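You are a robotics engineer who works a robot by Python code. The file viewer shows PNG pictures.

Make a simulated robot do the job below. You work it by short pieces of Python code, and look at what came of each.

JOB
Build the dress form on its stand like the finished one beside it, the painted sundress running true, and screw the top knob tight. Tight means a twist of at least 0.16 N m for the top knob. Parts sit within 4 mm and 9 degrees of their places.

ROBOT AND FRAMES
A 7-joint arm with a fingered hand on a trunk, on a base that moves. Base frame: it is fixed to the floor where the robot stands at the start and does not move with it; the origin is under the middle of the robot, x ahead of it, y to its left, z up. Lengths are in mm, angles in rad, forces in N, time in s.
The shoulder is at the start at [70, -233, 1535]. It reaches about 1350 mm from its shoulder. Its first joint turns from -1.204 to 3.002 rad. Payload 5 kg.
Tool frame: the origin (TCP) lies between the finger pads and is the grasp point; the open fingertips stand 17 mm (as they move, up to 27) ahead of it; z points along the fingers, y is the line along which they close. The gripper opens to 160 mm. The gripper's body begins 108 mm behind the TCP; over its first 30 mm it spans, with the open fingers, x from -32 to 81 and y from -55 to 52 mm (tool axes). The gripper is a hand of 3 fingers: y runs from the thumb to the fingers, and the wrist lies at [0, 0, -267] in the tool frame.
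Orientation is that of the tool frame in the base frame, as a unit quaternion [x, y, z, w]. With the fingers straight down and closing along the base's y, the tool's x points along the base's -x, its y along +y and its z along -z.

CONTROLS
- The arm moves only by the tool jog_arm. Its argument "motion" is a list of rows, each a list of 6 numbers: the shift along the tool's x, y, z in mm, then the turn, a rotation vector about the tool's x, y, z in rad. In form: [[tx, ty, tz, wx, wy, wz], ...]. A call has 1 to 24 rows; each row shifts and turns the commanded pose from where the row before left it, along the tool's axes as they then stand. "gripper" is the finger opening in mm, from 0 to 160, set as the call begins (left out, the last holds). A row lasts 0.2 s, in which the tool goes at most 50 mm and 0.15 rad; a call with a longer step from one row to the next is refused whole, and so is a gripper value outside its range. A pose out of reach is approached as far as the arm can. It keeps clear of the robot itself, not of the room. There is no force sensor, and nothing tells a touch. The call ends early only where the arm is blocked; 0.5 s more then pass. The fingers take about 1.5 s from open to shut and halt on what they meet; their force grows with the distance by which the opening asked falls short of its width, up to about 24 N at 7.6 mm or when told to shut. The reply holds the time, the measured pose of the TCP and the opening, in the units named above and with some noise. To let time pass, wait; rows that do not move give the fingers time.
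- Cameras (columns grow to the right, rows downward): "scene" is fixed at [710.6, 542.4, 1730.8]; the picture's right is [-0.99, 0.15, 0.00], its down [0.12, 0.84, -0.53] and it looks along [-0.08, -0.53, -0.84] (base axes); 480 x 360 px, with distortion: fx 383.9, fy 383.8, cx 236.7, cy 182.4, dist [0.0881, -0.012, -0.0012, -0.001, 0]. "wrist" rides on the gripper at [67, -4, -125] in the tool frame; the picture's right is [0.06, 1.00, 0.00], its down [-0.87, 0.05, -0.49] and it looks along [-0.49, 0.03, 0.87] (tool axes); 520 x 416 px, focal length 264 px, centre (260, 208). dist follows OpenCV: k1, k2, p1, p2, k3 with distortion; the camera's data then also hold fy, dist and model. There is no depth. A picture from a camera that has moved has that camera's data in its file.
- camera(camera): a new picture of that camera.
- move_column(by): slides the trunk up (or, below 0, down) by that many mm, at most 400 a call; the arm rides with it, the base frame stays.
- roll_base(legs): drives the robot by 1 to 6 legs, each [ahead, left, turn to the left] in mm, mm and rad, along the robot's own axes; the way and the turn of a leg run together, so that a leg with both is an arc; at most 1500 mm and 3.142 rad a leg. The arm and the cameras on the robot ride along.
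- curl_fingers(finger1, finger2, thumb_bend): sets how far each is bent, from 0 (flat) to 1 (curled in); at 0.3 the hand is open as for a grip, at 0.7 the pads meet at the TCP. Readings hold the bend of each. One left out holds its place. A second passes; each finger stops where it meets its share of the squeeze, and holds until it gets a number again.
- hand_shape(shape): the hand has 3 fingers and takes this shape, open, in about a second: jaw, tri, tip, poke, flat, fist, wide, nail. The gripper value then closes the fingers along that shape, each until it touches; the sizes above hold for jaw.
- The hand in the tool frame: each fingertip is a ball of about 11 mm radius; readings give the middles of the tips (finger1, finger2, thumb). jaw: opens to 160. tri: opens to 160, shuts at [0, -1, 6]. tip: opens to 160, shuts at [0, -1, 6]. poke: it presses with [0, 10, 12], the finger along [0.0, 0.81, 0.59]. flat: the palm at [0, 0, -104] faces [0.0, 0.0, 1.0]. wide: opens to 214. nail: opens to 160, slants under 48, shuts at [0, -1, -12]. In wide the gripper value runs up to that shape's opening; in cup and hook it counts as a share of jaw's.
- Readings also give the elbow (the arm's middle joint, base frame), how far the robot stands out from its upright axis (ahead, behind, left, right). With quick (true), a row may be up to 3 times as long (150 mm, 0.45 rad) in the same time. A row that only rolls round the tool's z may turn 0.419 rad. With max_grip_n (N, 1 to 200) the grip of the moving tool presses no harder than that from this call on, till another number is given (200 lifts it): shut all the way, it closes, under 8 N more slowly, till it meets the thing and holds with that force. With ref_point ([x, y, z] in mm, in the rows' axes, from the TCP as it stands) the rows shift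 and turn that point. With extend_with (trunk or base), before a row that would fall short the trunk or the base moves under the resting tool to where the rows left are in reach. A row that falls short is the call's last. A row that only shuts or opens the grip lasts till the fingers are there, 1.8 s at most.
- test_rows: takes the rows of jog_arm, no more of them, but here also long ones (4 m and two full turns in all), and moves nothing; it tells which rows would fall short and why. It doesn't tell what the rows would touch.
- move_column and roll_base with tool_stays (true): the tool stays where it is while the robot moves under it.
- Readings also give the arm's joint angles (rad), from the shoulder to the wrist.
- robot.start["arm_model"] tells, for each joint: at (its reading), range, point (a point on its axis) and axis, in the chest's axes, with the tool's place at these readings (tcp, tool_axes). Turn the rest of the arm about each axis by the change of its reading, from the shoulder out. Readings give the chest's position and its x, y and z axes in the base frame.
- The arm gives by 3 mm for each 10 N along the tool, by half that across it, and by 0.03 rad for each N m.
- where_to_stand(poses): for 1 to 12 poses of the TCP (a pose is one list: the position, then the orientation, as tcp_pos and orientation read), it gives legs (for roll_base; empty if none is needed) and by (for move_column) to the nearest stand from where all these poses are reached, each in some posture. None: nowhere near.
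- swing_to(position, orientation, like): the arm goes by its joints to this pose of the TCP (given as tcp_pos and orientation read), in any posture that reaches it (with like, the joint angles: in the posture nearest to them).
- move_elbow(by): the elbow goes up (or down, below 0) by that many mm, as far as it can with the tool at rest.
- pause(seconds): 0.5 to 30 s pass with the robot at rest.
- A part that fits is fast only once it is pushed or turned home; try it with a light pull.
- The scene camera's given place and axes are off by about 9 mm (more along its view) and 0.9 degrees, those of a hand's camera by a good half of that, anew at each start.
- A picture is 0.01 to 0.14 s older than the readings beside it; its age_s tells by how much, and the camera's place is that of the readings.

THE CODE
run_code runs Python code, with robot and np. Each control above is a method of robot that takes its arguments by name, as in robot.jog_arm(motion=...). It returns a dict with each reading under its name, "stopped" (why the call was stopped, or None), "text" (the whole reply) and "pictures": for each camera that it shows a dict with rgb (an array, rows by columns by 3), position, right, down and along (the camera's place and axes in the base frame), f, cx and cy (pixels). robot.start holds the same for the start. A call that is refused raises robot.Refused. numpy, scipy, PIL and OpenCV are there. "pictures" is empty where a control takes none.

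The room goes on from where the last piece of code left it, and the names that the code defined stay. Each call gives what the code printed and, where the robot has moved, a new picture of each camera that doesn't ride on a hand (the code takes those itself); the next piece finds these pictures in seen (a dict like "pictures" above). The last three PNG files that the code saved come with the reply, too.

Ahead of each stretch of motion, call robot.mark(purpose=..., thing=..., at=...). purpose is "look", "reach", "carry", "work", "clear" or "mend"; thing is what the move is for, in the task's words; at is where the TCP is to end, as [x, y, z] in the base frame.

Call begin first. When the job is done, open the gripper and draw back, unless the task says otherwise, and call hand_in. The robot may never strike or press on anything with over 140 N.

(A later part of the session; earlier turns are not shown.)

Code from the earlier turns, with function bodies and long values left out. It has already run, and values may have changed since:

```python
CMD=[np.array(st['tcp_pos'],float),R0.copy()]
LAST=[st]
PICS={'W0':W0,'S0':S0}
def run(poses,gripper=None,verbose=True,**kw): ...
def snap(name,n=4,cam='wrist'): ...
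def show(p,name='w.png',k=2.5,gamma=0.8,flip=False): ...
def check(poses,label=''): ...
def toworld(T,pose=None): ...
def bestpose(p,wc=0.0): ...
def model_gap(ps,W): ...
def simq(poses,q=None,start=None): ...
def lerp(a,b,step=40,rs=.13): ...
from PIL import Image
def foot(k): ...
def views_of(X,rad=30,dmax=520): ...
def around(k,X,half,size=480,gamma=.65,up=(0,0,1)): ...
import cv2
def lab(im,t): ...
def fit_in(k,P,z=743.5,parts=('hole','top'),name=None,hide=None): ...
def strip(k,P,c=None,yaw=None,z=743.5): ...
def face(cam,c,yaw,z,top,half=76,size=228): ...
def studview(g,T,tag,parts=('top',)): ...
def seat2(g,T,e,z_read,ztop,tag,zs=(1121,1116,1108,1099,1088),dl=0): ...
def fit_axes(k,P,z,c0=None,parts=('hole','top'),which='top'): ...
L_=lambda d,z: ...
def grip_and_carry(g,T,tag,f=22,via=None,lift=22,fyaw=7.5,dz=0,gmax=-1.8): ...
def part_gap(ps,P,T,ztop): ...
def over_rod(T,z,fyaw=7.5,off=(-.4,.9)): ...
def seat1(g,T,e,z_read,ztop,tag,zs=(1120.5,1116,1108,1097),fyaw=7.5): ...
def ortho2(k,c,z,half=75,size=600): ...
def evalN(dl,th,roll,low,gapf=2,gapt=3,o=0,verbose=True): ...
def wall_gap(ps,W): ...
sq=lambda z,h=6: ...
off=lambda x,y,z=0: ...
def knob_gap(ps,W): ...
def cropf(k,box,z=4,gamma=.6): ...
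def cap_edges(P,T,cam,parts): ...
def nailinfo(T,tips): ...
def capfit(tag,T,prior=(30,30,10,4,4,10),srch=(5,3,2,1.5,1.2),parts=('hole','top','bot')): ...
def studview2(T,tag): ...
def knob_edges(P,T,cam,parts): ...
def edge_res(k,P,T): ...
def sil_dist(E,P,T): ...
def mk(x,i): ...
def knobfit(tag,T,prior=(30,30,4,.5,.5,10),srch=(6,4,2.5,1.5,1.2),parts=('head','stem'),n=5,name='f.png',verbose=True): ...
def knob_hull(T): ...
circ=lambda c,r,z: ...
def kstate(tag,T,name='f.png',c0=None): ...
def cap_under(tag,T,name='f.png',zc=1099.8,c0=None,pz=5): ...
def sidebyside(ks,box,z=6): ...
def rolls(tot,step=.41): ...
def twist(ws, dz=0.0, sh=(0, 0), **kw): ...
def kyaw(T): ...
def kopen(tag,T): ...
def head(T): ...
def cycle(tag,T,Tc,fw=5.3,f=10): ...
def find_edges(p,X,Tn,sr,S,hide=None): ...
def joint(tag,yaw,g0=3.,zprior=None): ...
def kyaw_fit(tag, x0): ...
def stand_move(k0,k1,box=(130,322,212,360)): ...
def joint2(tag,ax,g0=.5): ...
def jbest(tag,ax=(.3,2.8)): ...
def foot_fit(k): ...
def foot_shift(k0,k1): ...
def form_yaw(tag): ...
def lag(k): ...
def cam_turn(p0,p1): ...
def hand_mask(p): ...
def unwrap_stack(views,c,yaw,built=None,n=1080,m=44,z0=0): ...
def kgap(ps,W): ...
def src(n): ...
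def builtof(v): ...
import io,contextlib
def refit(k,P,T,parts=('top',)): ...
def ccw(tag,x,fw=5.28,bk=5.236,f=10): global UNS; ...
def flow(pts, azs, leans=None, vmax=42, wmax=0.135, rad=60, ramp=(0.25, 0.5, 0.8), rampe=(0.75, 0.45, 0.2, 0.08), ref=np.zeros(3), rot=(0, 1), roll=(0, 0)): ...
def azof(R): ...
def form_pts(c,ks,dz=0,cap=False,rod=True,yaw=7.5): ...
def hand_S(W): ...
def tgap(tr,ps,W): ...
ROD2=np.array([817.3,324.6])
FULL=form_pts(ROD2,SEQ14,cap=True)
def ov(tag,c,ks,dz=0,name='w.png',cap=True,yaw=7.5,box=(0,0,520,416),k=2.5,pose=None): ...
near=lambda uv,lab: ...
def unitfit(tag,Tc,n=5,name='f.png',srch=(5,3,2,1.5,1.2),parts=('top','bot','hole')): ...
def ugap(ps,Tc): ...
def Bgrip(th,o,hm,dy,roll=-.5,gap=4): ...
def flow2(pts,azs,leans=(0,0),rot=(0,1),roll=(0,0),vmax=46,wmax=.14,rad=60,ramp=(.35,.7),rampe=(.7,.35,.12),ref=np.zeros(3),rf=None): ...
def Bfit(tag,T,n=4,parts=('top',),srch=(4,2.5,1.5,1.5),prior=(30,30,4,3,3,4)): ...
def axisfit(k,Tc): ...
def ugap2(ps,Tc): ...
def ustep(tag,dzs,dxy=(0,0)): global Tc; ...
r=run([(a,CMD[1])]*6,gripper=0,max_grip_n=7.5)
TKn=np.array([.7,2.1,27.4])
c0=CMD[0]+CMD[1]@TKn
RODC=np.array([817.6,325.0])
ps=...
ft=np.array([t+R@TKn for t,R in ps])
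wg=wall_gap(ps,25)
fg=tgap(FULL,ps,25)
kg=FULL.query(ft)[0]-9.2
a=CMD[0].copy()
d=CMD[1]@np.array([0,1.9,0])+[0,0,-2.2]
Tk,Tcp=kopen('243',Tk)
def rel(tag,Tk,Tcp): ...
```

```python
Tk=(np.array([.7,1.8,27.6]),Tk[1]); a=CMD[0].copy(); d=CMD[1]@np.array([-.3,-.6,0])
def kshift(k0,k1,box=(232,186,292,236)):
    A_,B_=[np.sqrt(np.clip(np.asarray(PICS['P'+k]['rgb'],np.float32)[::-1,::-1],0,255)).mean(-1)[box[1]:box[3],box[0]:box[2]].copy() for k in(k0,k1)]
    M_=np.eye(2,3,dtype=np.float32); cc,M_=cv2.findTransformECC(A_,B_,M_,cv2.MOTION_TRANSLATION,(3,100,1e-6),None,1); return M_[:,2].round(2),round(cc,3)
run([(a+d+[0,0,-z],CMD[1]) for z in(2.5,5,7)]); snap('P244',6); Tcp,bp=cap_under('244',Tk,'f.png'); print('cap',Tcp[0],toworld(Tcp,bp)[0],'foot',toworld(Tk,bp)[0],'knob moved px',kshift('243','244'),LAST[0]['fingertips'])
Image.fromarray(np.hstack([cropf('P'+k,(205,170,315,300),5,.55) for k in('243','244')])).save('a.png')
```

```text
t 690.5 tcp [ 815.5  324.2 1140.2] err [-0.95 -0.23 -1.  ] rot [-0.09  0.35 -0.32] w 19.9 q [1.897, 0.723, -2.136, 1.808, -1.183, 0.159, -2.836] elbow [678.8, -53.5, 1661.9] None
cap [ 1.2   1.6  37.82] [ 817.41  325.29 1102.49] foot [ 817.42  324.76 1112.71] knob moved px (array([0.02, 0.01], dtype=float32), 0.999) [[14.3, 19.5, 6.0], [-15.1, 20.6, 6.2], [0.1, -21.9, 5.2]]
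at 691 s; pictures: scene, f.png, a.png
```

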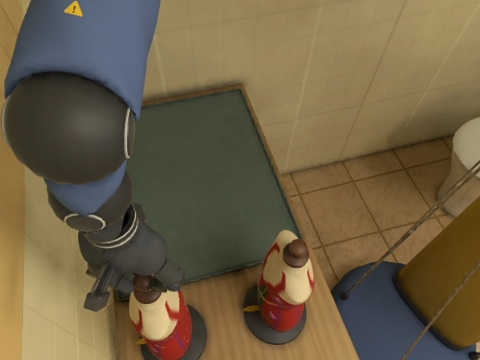

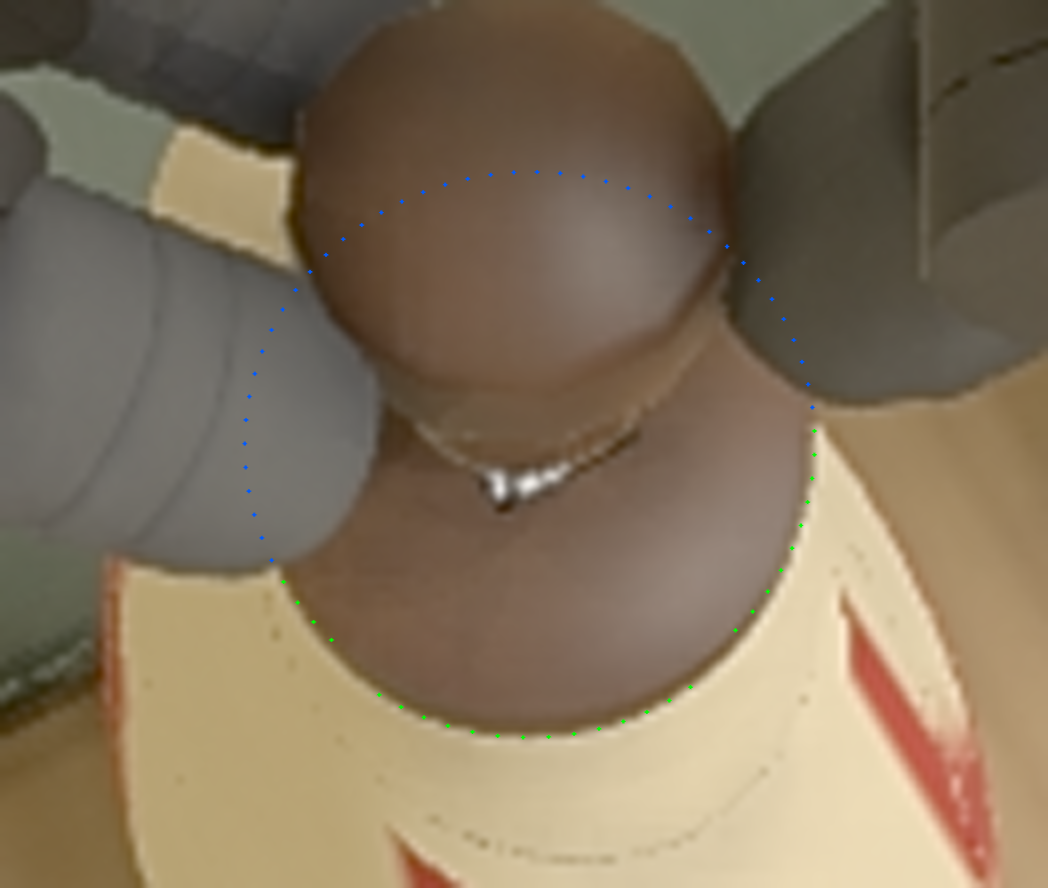

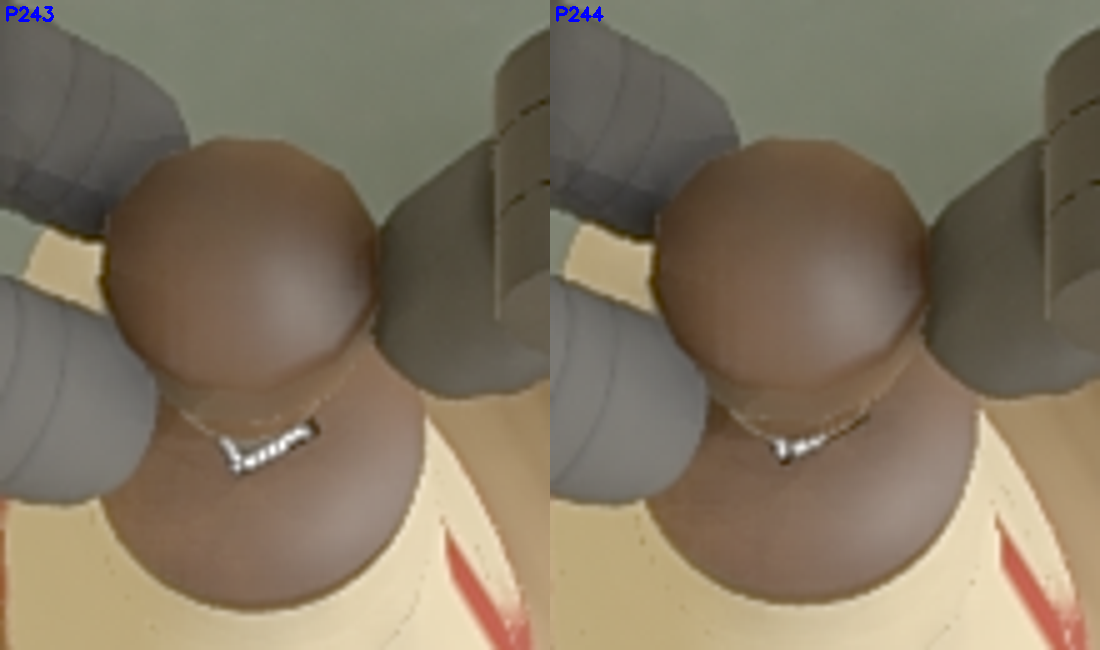

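```python
a=CMD[0].copy(); run([(a+[0,0,-z],CMD[1]) for z in(3,6,8,9.2)]); snap('P245',6); print('knob moved px',kshift('244','245'),LAST[0]['fingertips'],'foot',toworld(Tk,bestpose(PICS['P245']))[0]); x,wy=jbest('245')
```

```text
t 691.5 tcp [ 813.9  325.  1132.5] err [-2.55  0.57  0.5 ] rot [-0.09  0.35 -0.32] w 20.0 q [1.887, 0.721, -2.138, 1.805, -1.178, 0.152, -2.838] elbow [681.4, -46.5, 1656.5] None
knob moved px (array([ 0.9 , -0.37], dtype=float32), 0.952) [[14.3, 19.5, 6.0], [-14.9, 19.4, 5.9], [0.1, -21.9, 5.2]] foot [ 816.26  325.73 1104.93]
245 axis [0.32 1.86] zcap 31.9 gap 4.27 yaw in hand -74.5 world yaw mod30 19.4 fit 0.22 cap world [ 816.1  325.4 1100.6] hand az -115.1
at 691 s; pictures: scene, a.png
```

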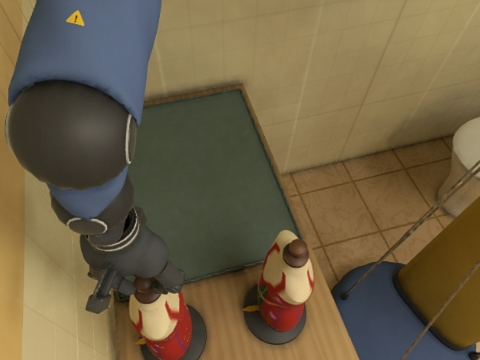

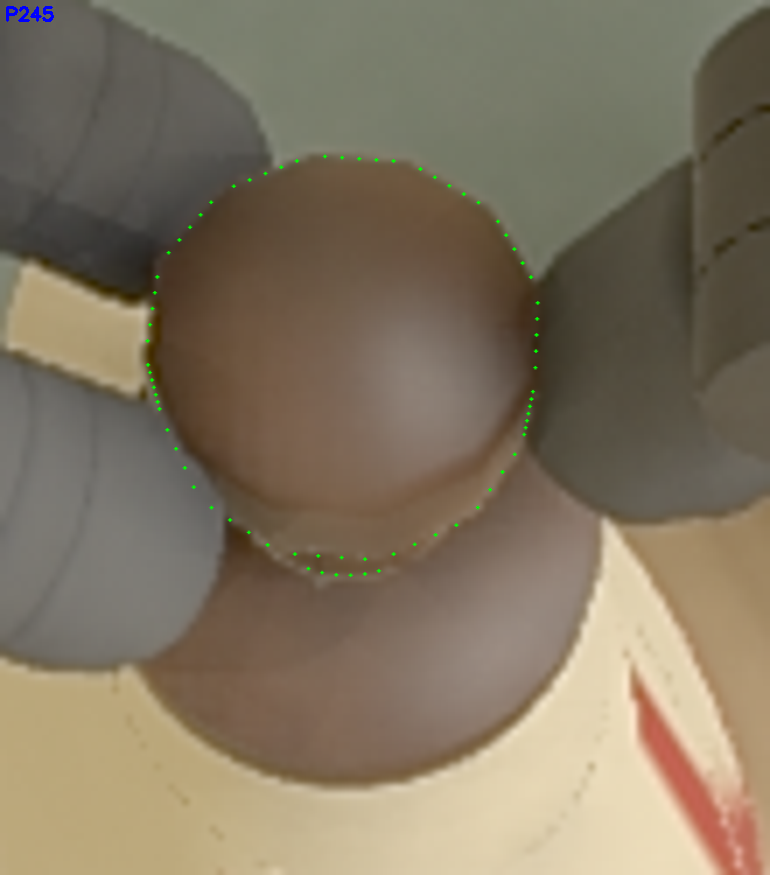

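```python
AXP=np.array([.3,2.1,0.]); print(CMD[0]+CMD[1]@AXP)
robot.mark(purpose='work',thing='top knob',at=[float(v) for v in CMD[0]])
r=twist(rolls(5.3),dz=1.3,sh=(.2,-1.3),gripper=0.,max_grip_n=10); snap('P246',6); x,wy=jbest('246'); SCR=5.3; print(CMD[0]+CMD[1]@AXP,r['fingertips'])
```

```text
[ 818.48  323.82 1132.  ]
t 695.0 tcp [ 815.8  323.1 1131.2] err [ 0.05 -0.1   0.5 ] rot [-0.34  0.32 -0.25] w 20.6 q [1.759, 0.768, -1.936, 1.789, -1.321, 0.082, 2.423] allow [0.524, -5.585] None
246 axis [0.21 2.58] zcap 30.5 gap 3.44 yaw in hand -74.9 world yaw mod30 16.1 fit 0.29 cap world [ 817.2  325.1 1100.5] hand az -58.8
[ 817.39  324.55 1130.7 ] [[15.3, 19.7, 5.6], [-15.1, 20.3, 5.9], [0.6, -20.9, 5.2]]
at 695 s; pictures: scene, a.png
```

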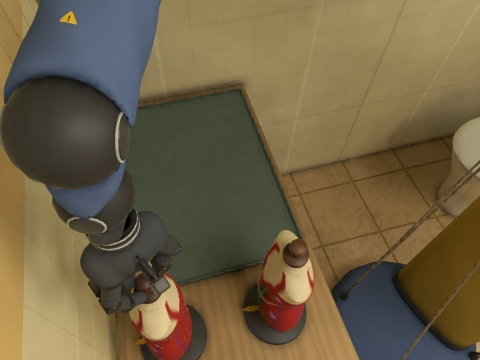

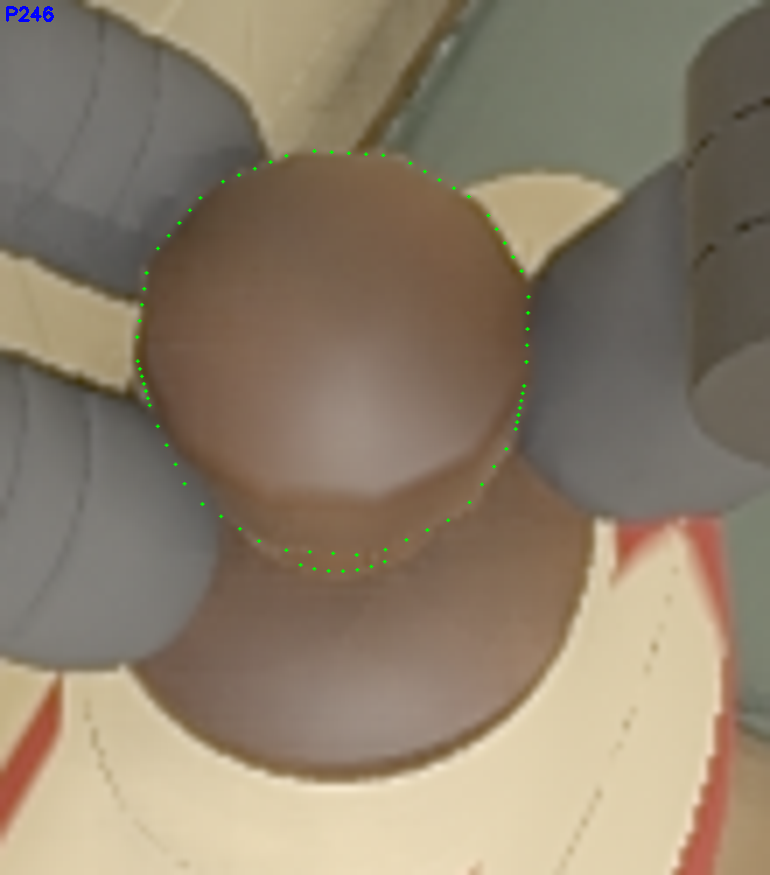

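```python
AXP=np.array([.35,2.6,0.])
def cw(tag,x,fw=5.24,bk=5.236,f=10,up=1.0):
    global SCR
    e=(x[4]+75.5+15)%30-15
    r=twist([0.]+rolls(-bk+np.radians(e)),dz=-up,gripper=37.,max_grip_n=200); snap('P'+tag+'a',6); x,wy=jbest(tag+'a')
    if np.linalg.norm(x[:2]-AXP[:2])>3 or abs((x[4]+75.5+15)%30-15)>6: print('CHECK'); return x,False
    sh=np.clip(x[:2]-AXP[:2],-1,1)*.6; dz=float(np.clip(x[2]-x[3]-27.6,-1,1))*.6+1.15*fw/5.24
    r=twist([0.]*4+rolls(fw),dz=dz,sh=sh,gripper=0.,max_grip_n=f); snap('P'+tag+'b',6); x2,wy=jbest(tag+'b'); SCR+=fw; sl=(x2[4]-x[4]+15)%30-15; print('screwed',SCR,'slip',sl,'lag',lag(tag+'b'),'axis cmd',CMD[0]+CMD[1]@AXP)
    return x2,abs(sl)<5
x,ok=cw('247',x,up=1.2)
if ok: x,ok=cw('248',x,up=.2)
```

```text
t 699.7 tcp [ 814.8  324.6 1131.1] err [-0.55 -1.22 -0.8 ] rot [-0.27  0.24 -0.21] w 37.8 q [2.087, 0.574, -2.494, 1.836, -0.876, 0.262, -2.66] allow [5.76, -0.349] None
247a axis [0.19 2.05] zcap 30.1 gap 4.01 yaw in hand -76.5 world yaw mod30 17.1 fit 0.32 cap world [ 816.3  324.8 1100.8] hand az -119.4
t 705.0 tcp [ 815.1  322.9 1131.4] err [-0.29 -0.41  0.05] rot [-0.3   0.17 -0.23] w 20.3 q [1.773, 0.761, -1.967, 1.794, -1.297, 0.082, 2.447] allow [0.524, -5.585] None
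247b axis [-0.12  3.12] zcap 30.3 gap 3.20 yaw in hand -75.9 world yaw mod30 16.2 fit 0.28 cap world [ 816.9  324.5 1100.5] hand az -59.7
screwed 10.54 slip 0.5317015129583638 lag (np.float64(-0.23), np.float64(-0.35)) axis cmd [ 817.46  324.93 1131.35]
t 709.7 tcp [ 812.9  325.5 1131. ] err [-2.11 -0.38 -0.55] rot [-0.33  0.34  0.16] w 35.8 q [2.091, 0.574, -2.498, 1.84, -0.874, 0.264, -2.663] allow [5.76, -0.349] None
248a axis [0.2  3.84] zcap 30.7 gap 3.00 yaw in hand -78.1 world yaw mod30 19.1 fit 0.30 cap world [ 816.1  324.8 1100.5] hand az -119.0
t 714.8 tcp [ 816.2  322.6 1130.3] err [ 0.32 -0.33 -0.04] rot [-0.19  0.37 -0.29] w 20.8 q [1.77, 0.764, -1.965, 1.791, -1.295, 0.086, 2.44] allow [0.524, -5.585] None
248b axis [0.1  3.41] zcap 29.2 gap 2.05 yaw in hand -83.7 world yaw mod30 24.2 fit 0.31 cap world [ 818.2  324.2 1100.6] hand az -59.5
screwed 15.78 slip -5.585067908492121 lag (np.float64(-0.29), np.float64(-0.41)) axis cmd [ 817.94  324.56 1130.34]
at 715 s; pictures: scene, a.png
```

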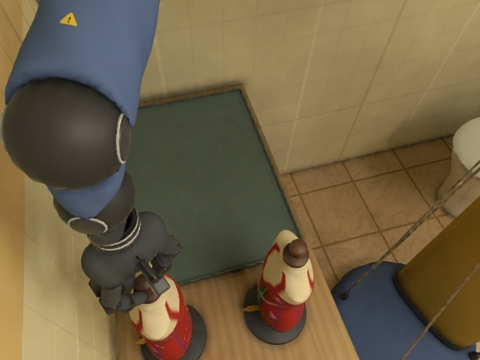

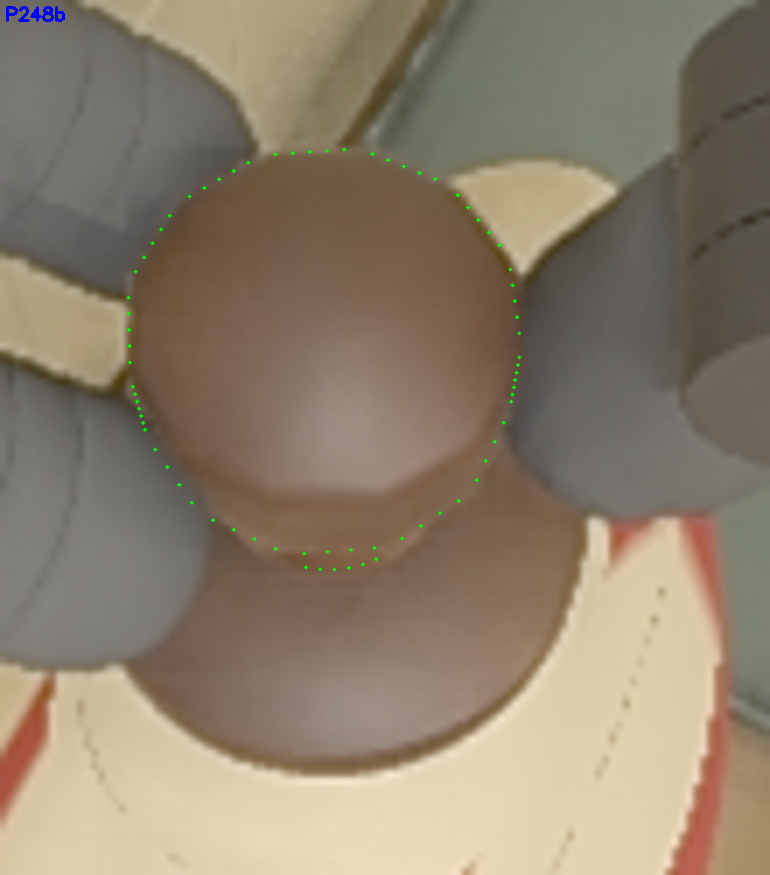

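```python
x[4]=-77.6
x,ok=cw('249',x,up=.3)
Image.fromarray(np.hstack([cropf('P'+k,(205,170,315,300),4,.55) for k in('247b','248b','249b')])).save('b.png')
```

```text
t 719.5 tcp [ 815.4  326.2 1129.6] err [-0.06  0.77 -1.04] rot [-0.2   0.55  0.03] w 36.7 q [2.087, 0.574, -2.496, 1.833, -0.874, 0.267, -2.698] allow [5.76, -0.175] None
249a axis [0.16 1.98] zcap 28.9 gap 2.43 yaw in hand -78.3 world yaw mod30 21.1 fit 0.31 cap world [ 816.6  325.5 1100.8] hand az -117.2
t 724.6 tcp [ 813.9  322.4 1129.6] err [-1.65 -0.53 -0.49] rot [-0.25  0.27 -0.05] w 21.7 q [1.777, 0.763, -1.97, 1.794, -1.295, 0.086, 2.407] allow [0.524, -5.411] None
249b axis [0.13 3.37] zcap 28.3 gap 1.05 yaw in hand -78.5 world yaw mod30 21.0 fit 0.29 cap world [ 817.   324.6 1100.5] hand az -57.5
screwed 21.02 slip -0.20039975297332546 lag (np.float64(-0.05), np.float64(-0.13)) axis cmd [ 817.55  324.63 1130.09]
at 725 s; pictures: scene, a.png, b.png
```

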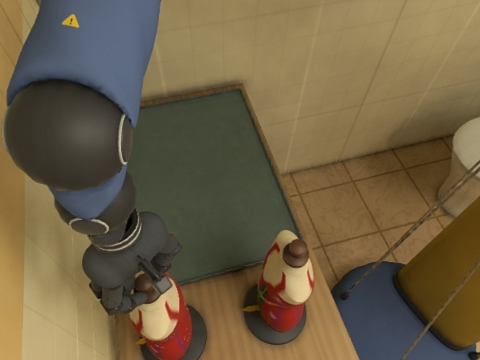

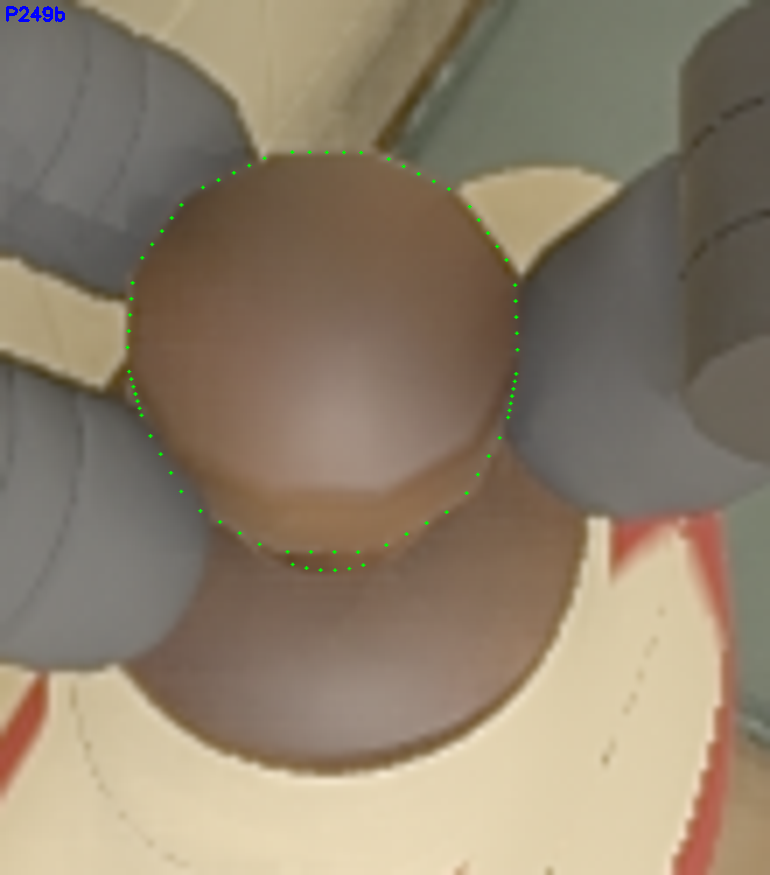

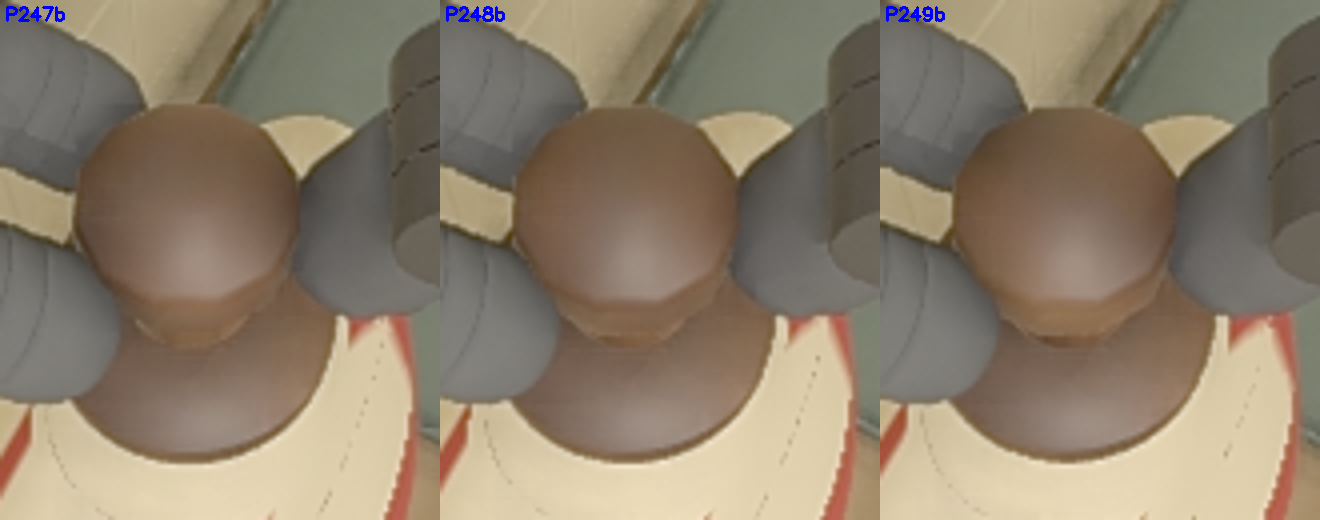

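```python
for k in('184b','185a','185b','185c','185d','186','187','188','189','190'):
    with contextlib.redirect_stdout(io.StringIO()): xx,wy=jbest(k)
    p=PICS['P'+k]; print(k,'t',p['read']['time_s'],'cmd az %.1f'%azof(p['cmd'][1]),'w',p['read']['width'],'yaw in hand %.1f'%((xx[4]+76+15)%30-15-76),'world %.1f'%(wy%30),'gap %.2f'%xx[3],'lag',lag(k))
x=jbest('249b')[0]
```

```text
184b t 537.4 cmd az -126.0 w 37.3 yaw in hand -76.5 world 10.4 gap 0.68 lag (np.float64(-0.28), np.float64(-0.18))
185a t 540.1 cmd az 159.0 w 20.5 yaw in hand -76.1 world 24.8 gap 0.47 lag (np.float64(-0.53), np.float64(-0.51))
185b t 541.5 cmd az 83.9 w 19.5 yaw in hand -77.9 world 11.6 gap 0.20 lag (np.float64(-0.24), np.float64(-0.26))
185c t 542.8 cmd az 8.9 w 19.0 yaw in hand -81.9 world 0.6 gap 0.87 lag (np.float64(-0.37), np.float64(-0.19))
185d t 544.1 cmd az -66.2 w 20.2 yaw in hand -62.6 world 26.3 gap 1.12 lag (np.float64(-0.13), np.float64(-0.14))
186 t 547.6 cmd az 68.8 w 37.6 yaw in hand -76.8 world 25.7 gap 0.46 lag (np.float64(0.17), np.float64(0.22))
187 t 549.1 cmd az 68.8 w 21.6 yaw in hand -78.5 world 27.3 gap 0.29 lag (np.float64(0.01), np.float64(-0.01))
188 t 550.0 cmd az 56.8 w 21.0 yaw in hand -85.7 world 22.7 gap 0.23 lag (np.float64(0.46), np.float64(0.55))
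189 t 550.9 cmd az 44.7 w 20.5 yaw in hand -90.4 world 15.4 gap 0.63 lag (np.float64(0.44), np.float64(0.31))
190 t 551.8 cmd az 32.7 w 20.4 yaw in hand -73.8 world 16.8 gap 0.85 lag (np.float64(0.65), np.float64(0.56))
249b axis [0.13 3.37] zcap 28.3 gap 1.05 yaw in hand -78.5 world yaw mod30 21.0 fit 0.29 cap world [ 817.   324.6 1100.5] hand az -57.5
at 725 s; pictures: a.png
```

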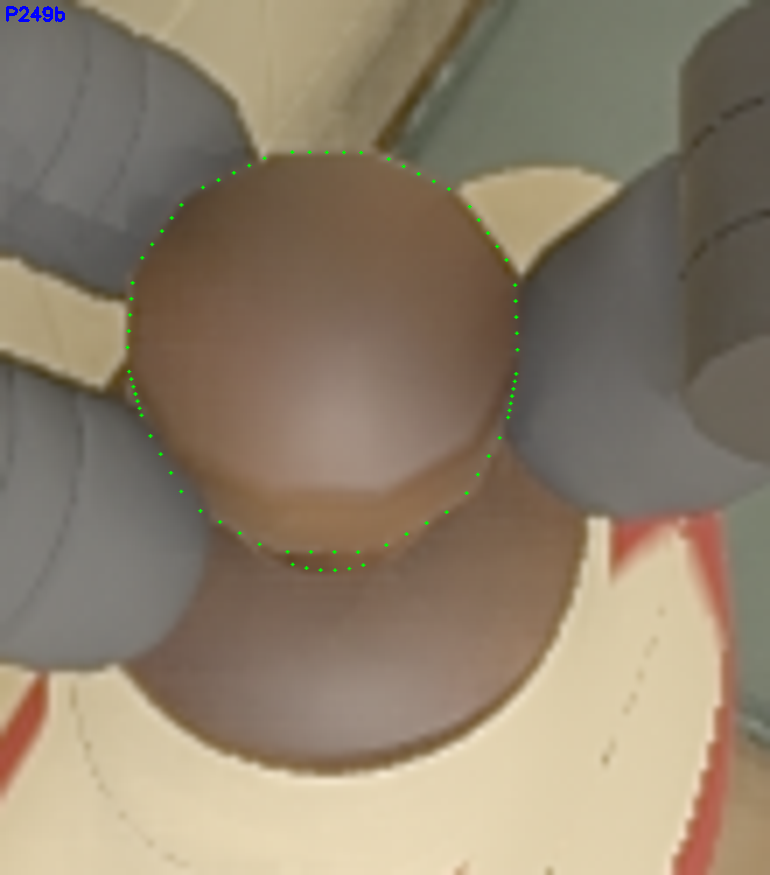

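```python
e=(x[4]+75.5+15)%30-15
r=twist([0.]+rolls(-5.236+np.radians(e)),dz=-.5,gripper=37.,max_grip_n=200); snap('P250a',6); snap('S250a',4,'scene'); x,wy=jbest('250a')
def kchk(tag):
    snap('P'+tag,6)
    with contextlib.redirect_stdout(io.StringIO()): xx,wy=jbest(tag)
    y=(xx[4]+76+24)%30-24-76; print('  ',tag,'screwed %.2f'%SCR,'axis',xx[:2].round(1),'yaw in hand %.1f'%y,'world %.1f'%(wy%30),'gap %.2f'%xx[3],'lag',lag(tag)); return xx,y,np.mean(lag(tag))
if np.linalg.norm(x[:2]-AXP[:2])<3:
    sh=np.clip(x[:2]-AXP[:2],-1,1)*.6; dz=float(np.clip(x[2]-x[3]-27.8,-1,1))*.6+.6
    r=twist([0.]*4+rolls(3.0),dz=dz,sh=sh,gripper=0.,max_grip_n=200); SCR+=3.0; x,y,lg_=kchk('250b')
```

```text
t 729.5 tcp [ 813.9  325.7 1129.3] err [-1.14  0.32 -1.29] rot [-0.34  0.32 -0.  ] w 36.0 q [2.086, 0.572, -2.499, 1.834, -0.871, 0.264, -2.747] allow [5.934, -0.175] None
250a axis [-0.39  3.31] zcap 29.1 gap 1.48 yaw in hand -77.3 world yaw mod30 22.9 fit 0.29 cap world [ 816.4  323.6 1100.5] hand az -114.4
t 733.3 tcp [ 821.1  325.2 1129.9] err [ 0.75  1.55 -0.2 ] rot [0.09 0.07 0.02] w 19.4 q [1.838, 0.742, -2.063, 1.791, -1.227, 0.12, 0.126] allow [2.967, -3.142] None
   250b screwed 24.02 axis [0.4 3.4] yaw in hand -76.8 world 0.5 gap 0.68 lag (np.float64(0.02), np.float64(-0.03))
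at 733 s; pictures: scene, a.png
```

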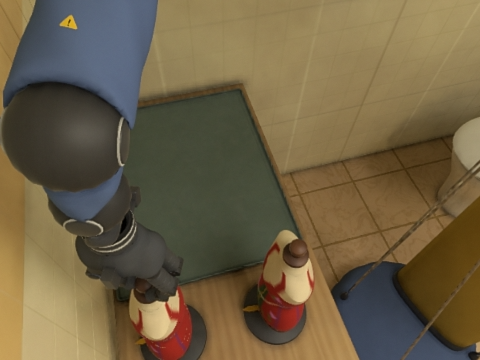

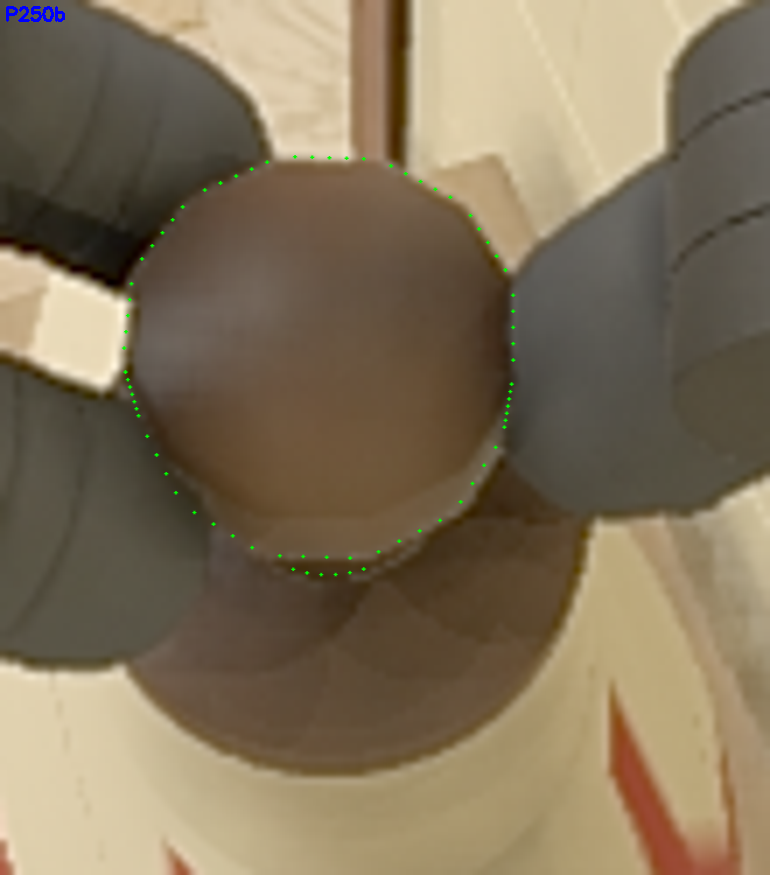

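```python
y0=y; i=0
while LAST[0]["joints allow a turn about the tool's z of"][0]>.6 and i<7:
    r=twist([.19,.19],dz=.06); SCR+=.38; x,y,lg_=kchk('251'+'abcdefg'[i]); i+=1
    if y<y0-4.5 or lg_>.5: break
```

```text
t 734.0 tcp [ 820.6  323.2 1128.4] err [ 0.58  0.48 -1.64] rot [ 0.1   0.05 -0.51] w 19.4 q [1.815, 0.752, -2.026, 1.791, -1.253, 0.108, 0.503] allow [2.443, -3.491] None
   251a screwed 24.40 axis [0.4 3.6] yaw in hand -77.3 world 9.0 gap 0.15 lag (np.float64(-0.51), np.float64(-0.46))
t 735.0 tcp [ 819.4  322.1 1128.9] err [ 0.03  0.12 -1.08] rot [-0.42  0.24 -0.16] w 19.4 q [1.792, 0.756, -1.993, 1.787, -1.283, 0.096, 0.874] allow [2.094, -4.014] None
   251b screwed 24.78 axis [0.3 3.7] yaw in hand -77.7 world 17.7 gap 0.30 lag (np.float64(-0.16), np.float64(-0.24))
t 735.7 tcp [ 819.8  320.8 1128.8] err [ 1.31 -0.73 -1.12] rot [0.1  0.24 0.09] w 19.3 q [1.81, 0.756, -2.021, 1.792, -1.258, 0.106, 1.253] allow [1.745, -4.363] None
   251c screwed 25.16 axis [0.4 3.7] yaw in hand -79.6 world 28.1 gap 0.25 lag (np.float64(0.09), np.float64(0.11))
t 736.5 tcp [ 816.3  321.8 1128.7] err [-1.2   0.36 -1.16] rot [-0.07  0.35  0.4 ] w 19.6 q [1.78, 0.761, -1.981, 1.789, -1.286, 0.093, 1.623] allow [1.396, -4.712] None
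   251d screwed 25.54 axis [-0.9  3.6] yaw in hand -90.0 world 16.9 gap 0.27 lag (np.float64(0.4), np.float64(0.39))
at 736 s; pictures: scene, a.png
```

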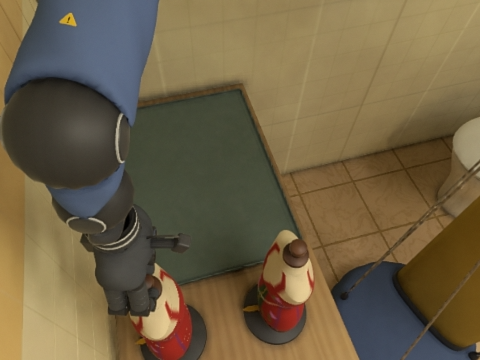

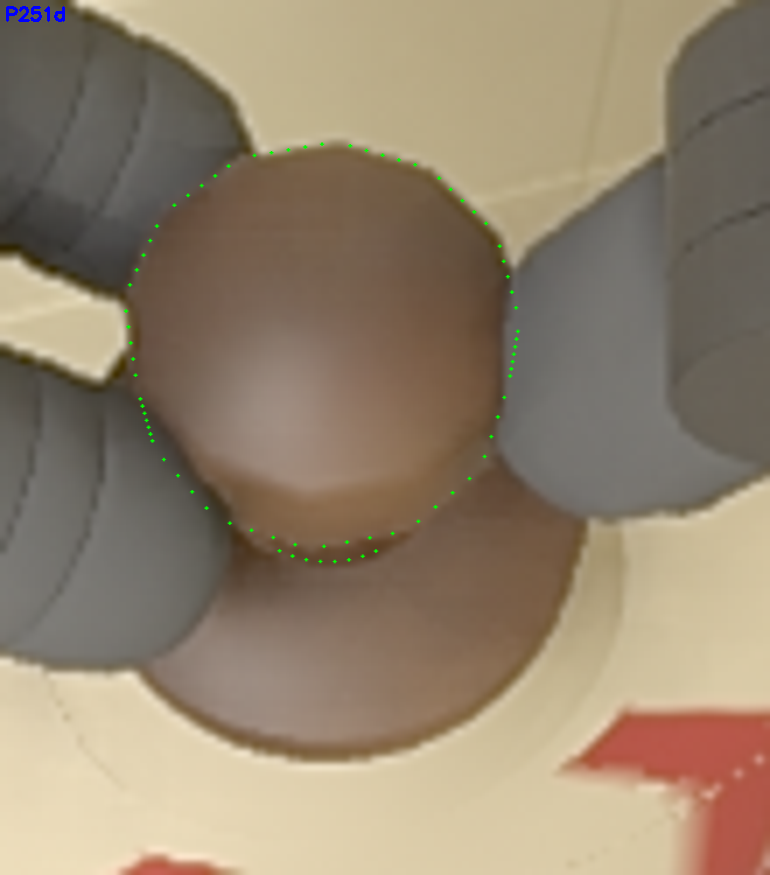

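```python
r=twist([.12,.12]); x,y,lg_=kchk('252'); q7a=LAST[0]['joint angles'][6]
robot.mark(purpose='clear',thing='top knob',at=[770.,200.,1150.])
r=run([(CMD[0].copy(),CMD[1])],gripper=58,max_grip_n=200); x,y,lg2=kchk('253'); print('spring-back q7',LAST[0]['joint angles'][6]-q7a,'lag change (deg)',lg_-lg2)
from PIL import Image
print('turn of camera on release',cam_turn(PICS['P252'],PICS['P253']))
```

```text
t 737.5 tcp [ 813.4  322.6 1128.8] err [-3.49  1.03 -1.06] rot [-0.2   0.17  0.77] w 19.5 q [1.813, 0.75, -2.033, 1.798, -1.25, 0.105, 1.874] allow [1.047, -4.887] None
   252 screwed 25.54 axis [-2.3  3.5] yaw in hand -71.9 world 15.2 gap 0.69 lag (np.float64(0.77), np.float64(0.54))
t 738.9 tcp [ 816.1  321.8 1128.3] err [-0.79  0.23 -1.56] rot [-0.33  0.08 -0.17] w 57.0 q [1.813, 0.75, -2.032, 1.798, -1.251, 0.103, 1.887] elbow [684.7, -59.6, 1626.4] None
   253 screwed 25.54 axis [-0.   3.2] yaw in hand -74.2 world 17.0 gap 0.64 lag (np.float64(-0.17), np.float64(-0.16))
spring-back q7 0.0129999999999999 lag change (deg) 0.8200000000000001
turn of camera on release (array([  0.82, -19.21,   9.04,  -2.45,  -0.43,   0.83]), array([0.64, 0.47, 0.3 , 0.05, 0.09, 0.02]), 94, np.float64(0.62))
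at 739 s; pictures: scene, a.png, w.png
```

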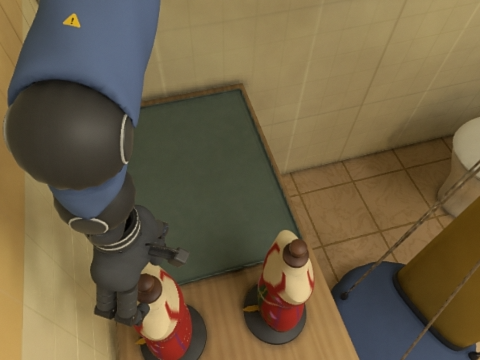

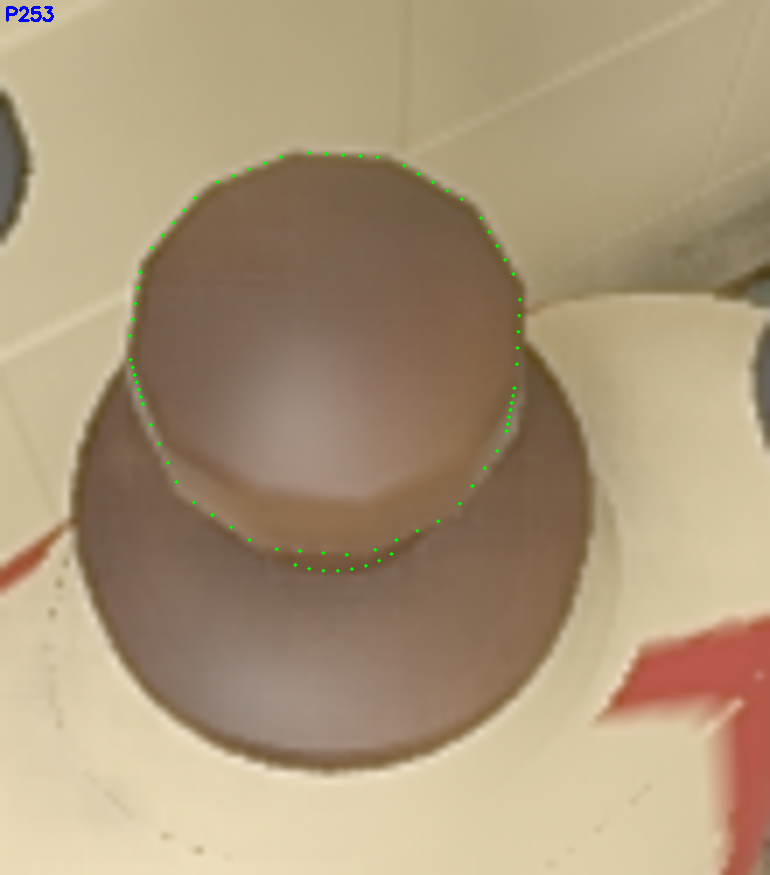

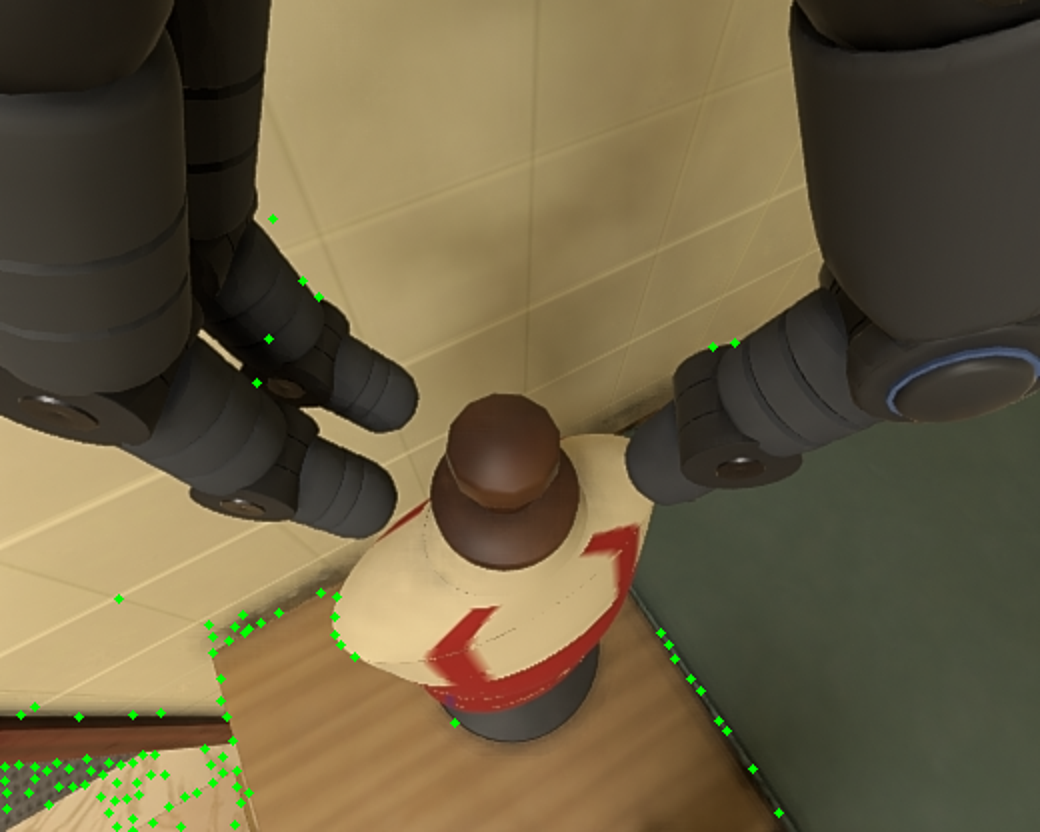

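```python
a=CMD[0].copy(); az0=azof(CMD[1]); endp=np.array([762,150,1105.])
ps=flow2([a,a+[0,0,48],[790,235,1170],endp],(az0,55),(0,30),rad=(24,50),rot=(.1,1),ramp=(.4,.8),rampe=(.7,.3))
kg=kgap(ps,58); print(len(ps),kg,min(wall_gap(ps,90)),model_gap(ps,90),min(tgap(FULL,ps,58)))
if check(ps) and min(kg)>8 and model_gap(ps,90)>50:
    robot.mark(purpose='clear',thing='top knob',at=[float(v) for v in endp])
    run(ps,gripper=90); p=snap('P254',8); s=snap('S254',6,'scene'); show(p,'w.png',2.5,.6,flip=True); show(s,'s.png',2.5,.7)
    Image.fromarray(np.hstack([lab(around('P193',np.r_[ROD2,985],130,640,.6),'before'),lab(around('P254',np.r_[ROD2,985],130,640,.6),'now')])).save('a.png')
```

```text
14 [15, 25, 23, 22, 23, 25, 32, 42, 55, 70, 87, 107, 124, 132] 65 134 32.7
 n 14 err 0.0 arm clear [ 95. 256. 260.] hand-model 144 swing 108..117 marg [1.03 1.14 0.38 0.31 0.18 1.71 1.12] qend [ 1.86  1.43 -2.18  2.18 -0.75 -0.2   0.05]
    every row is in reach
t 742.2 tcp [ 760.   149.8 1104.6] err [-2.  -0.2 -0.4] rot [-0.26  0.32  0.12] w 89.4 q [1.831, 1.424, -2.135, 2.178, -0.775, -0.201, 0.061] elbow [470.1, -354.9, 1542.1] None
at 742 s; pictures: scene, w.png, s.png, a.png
```

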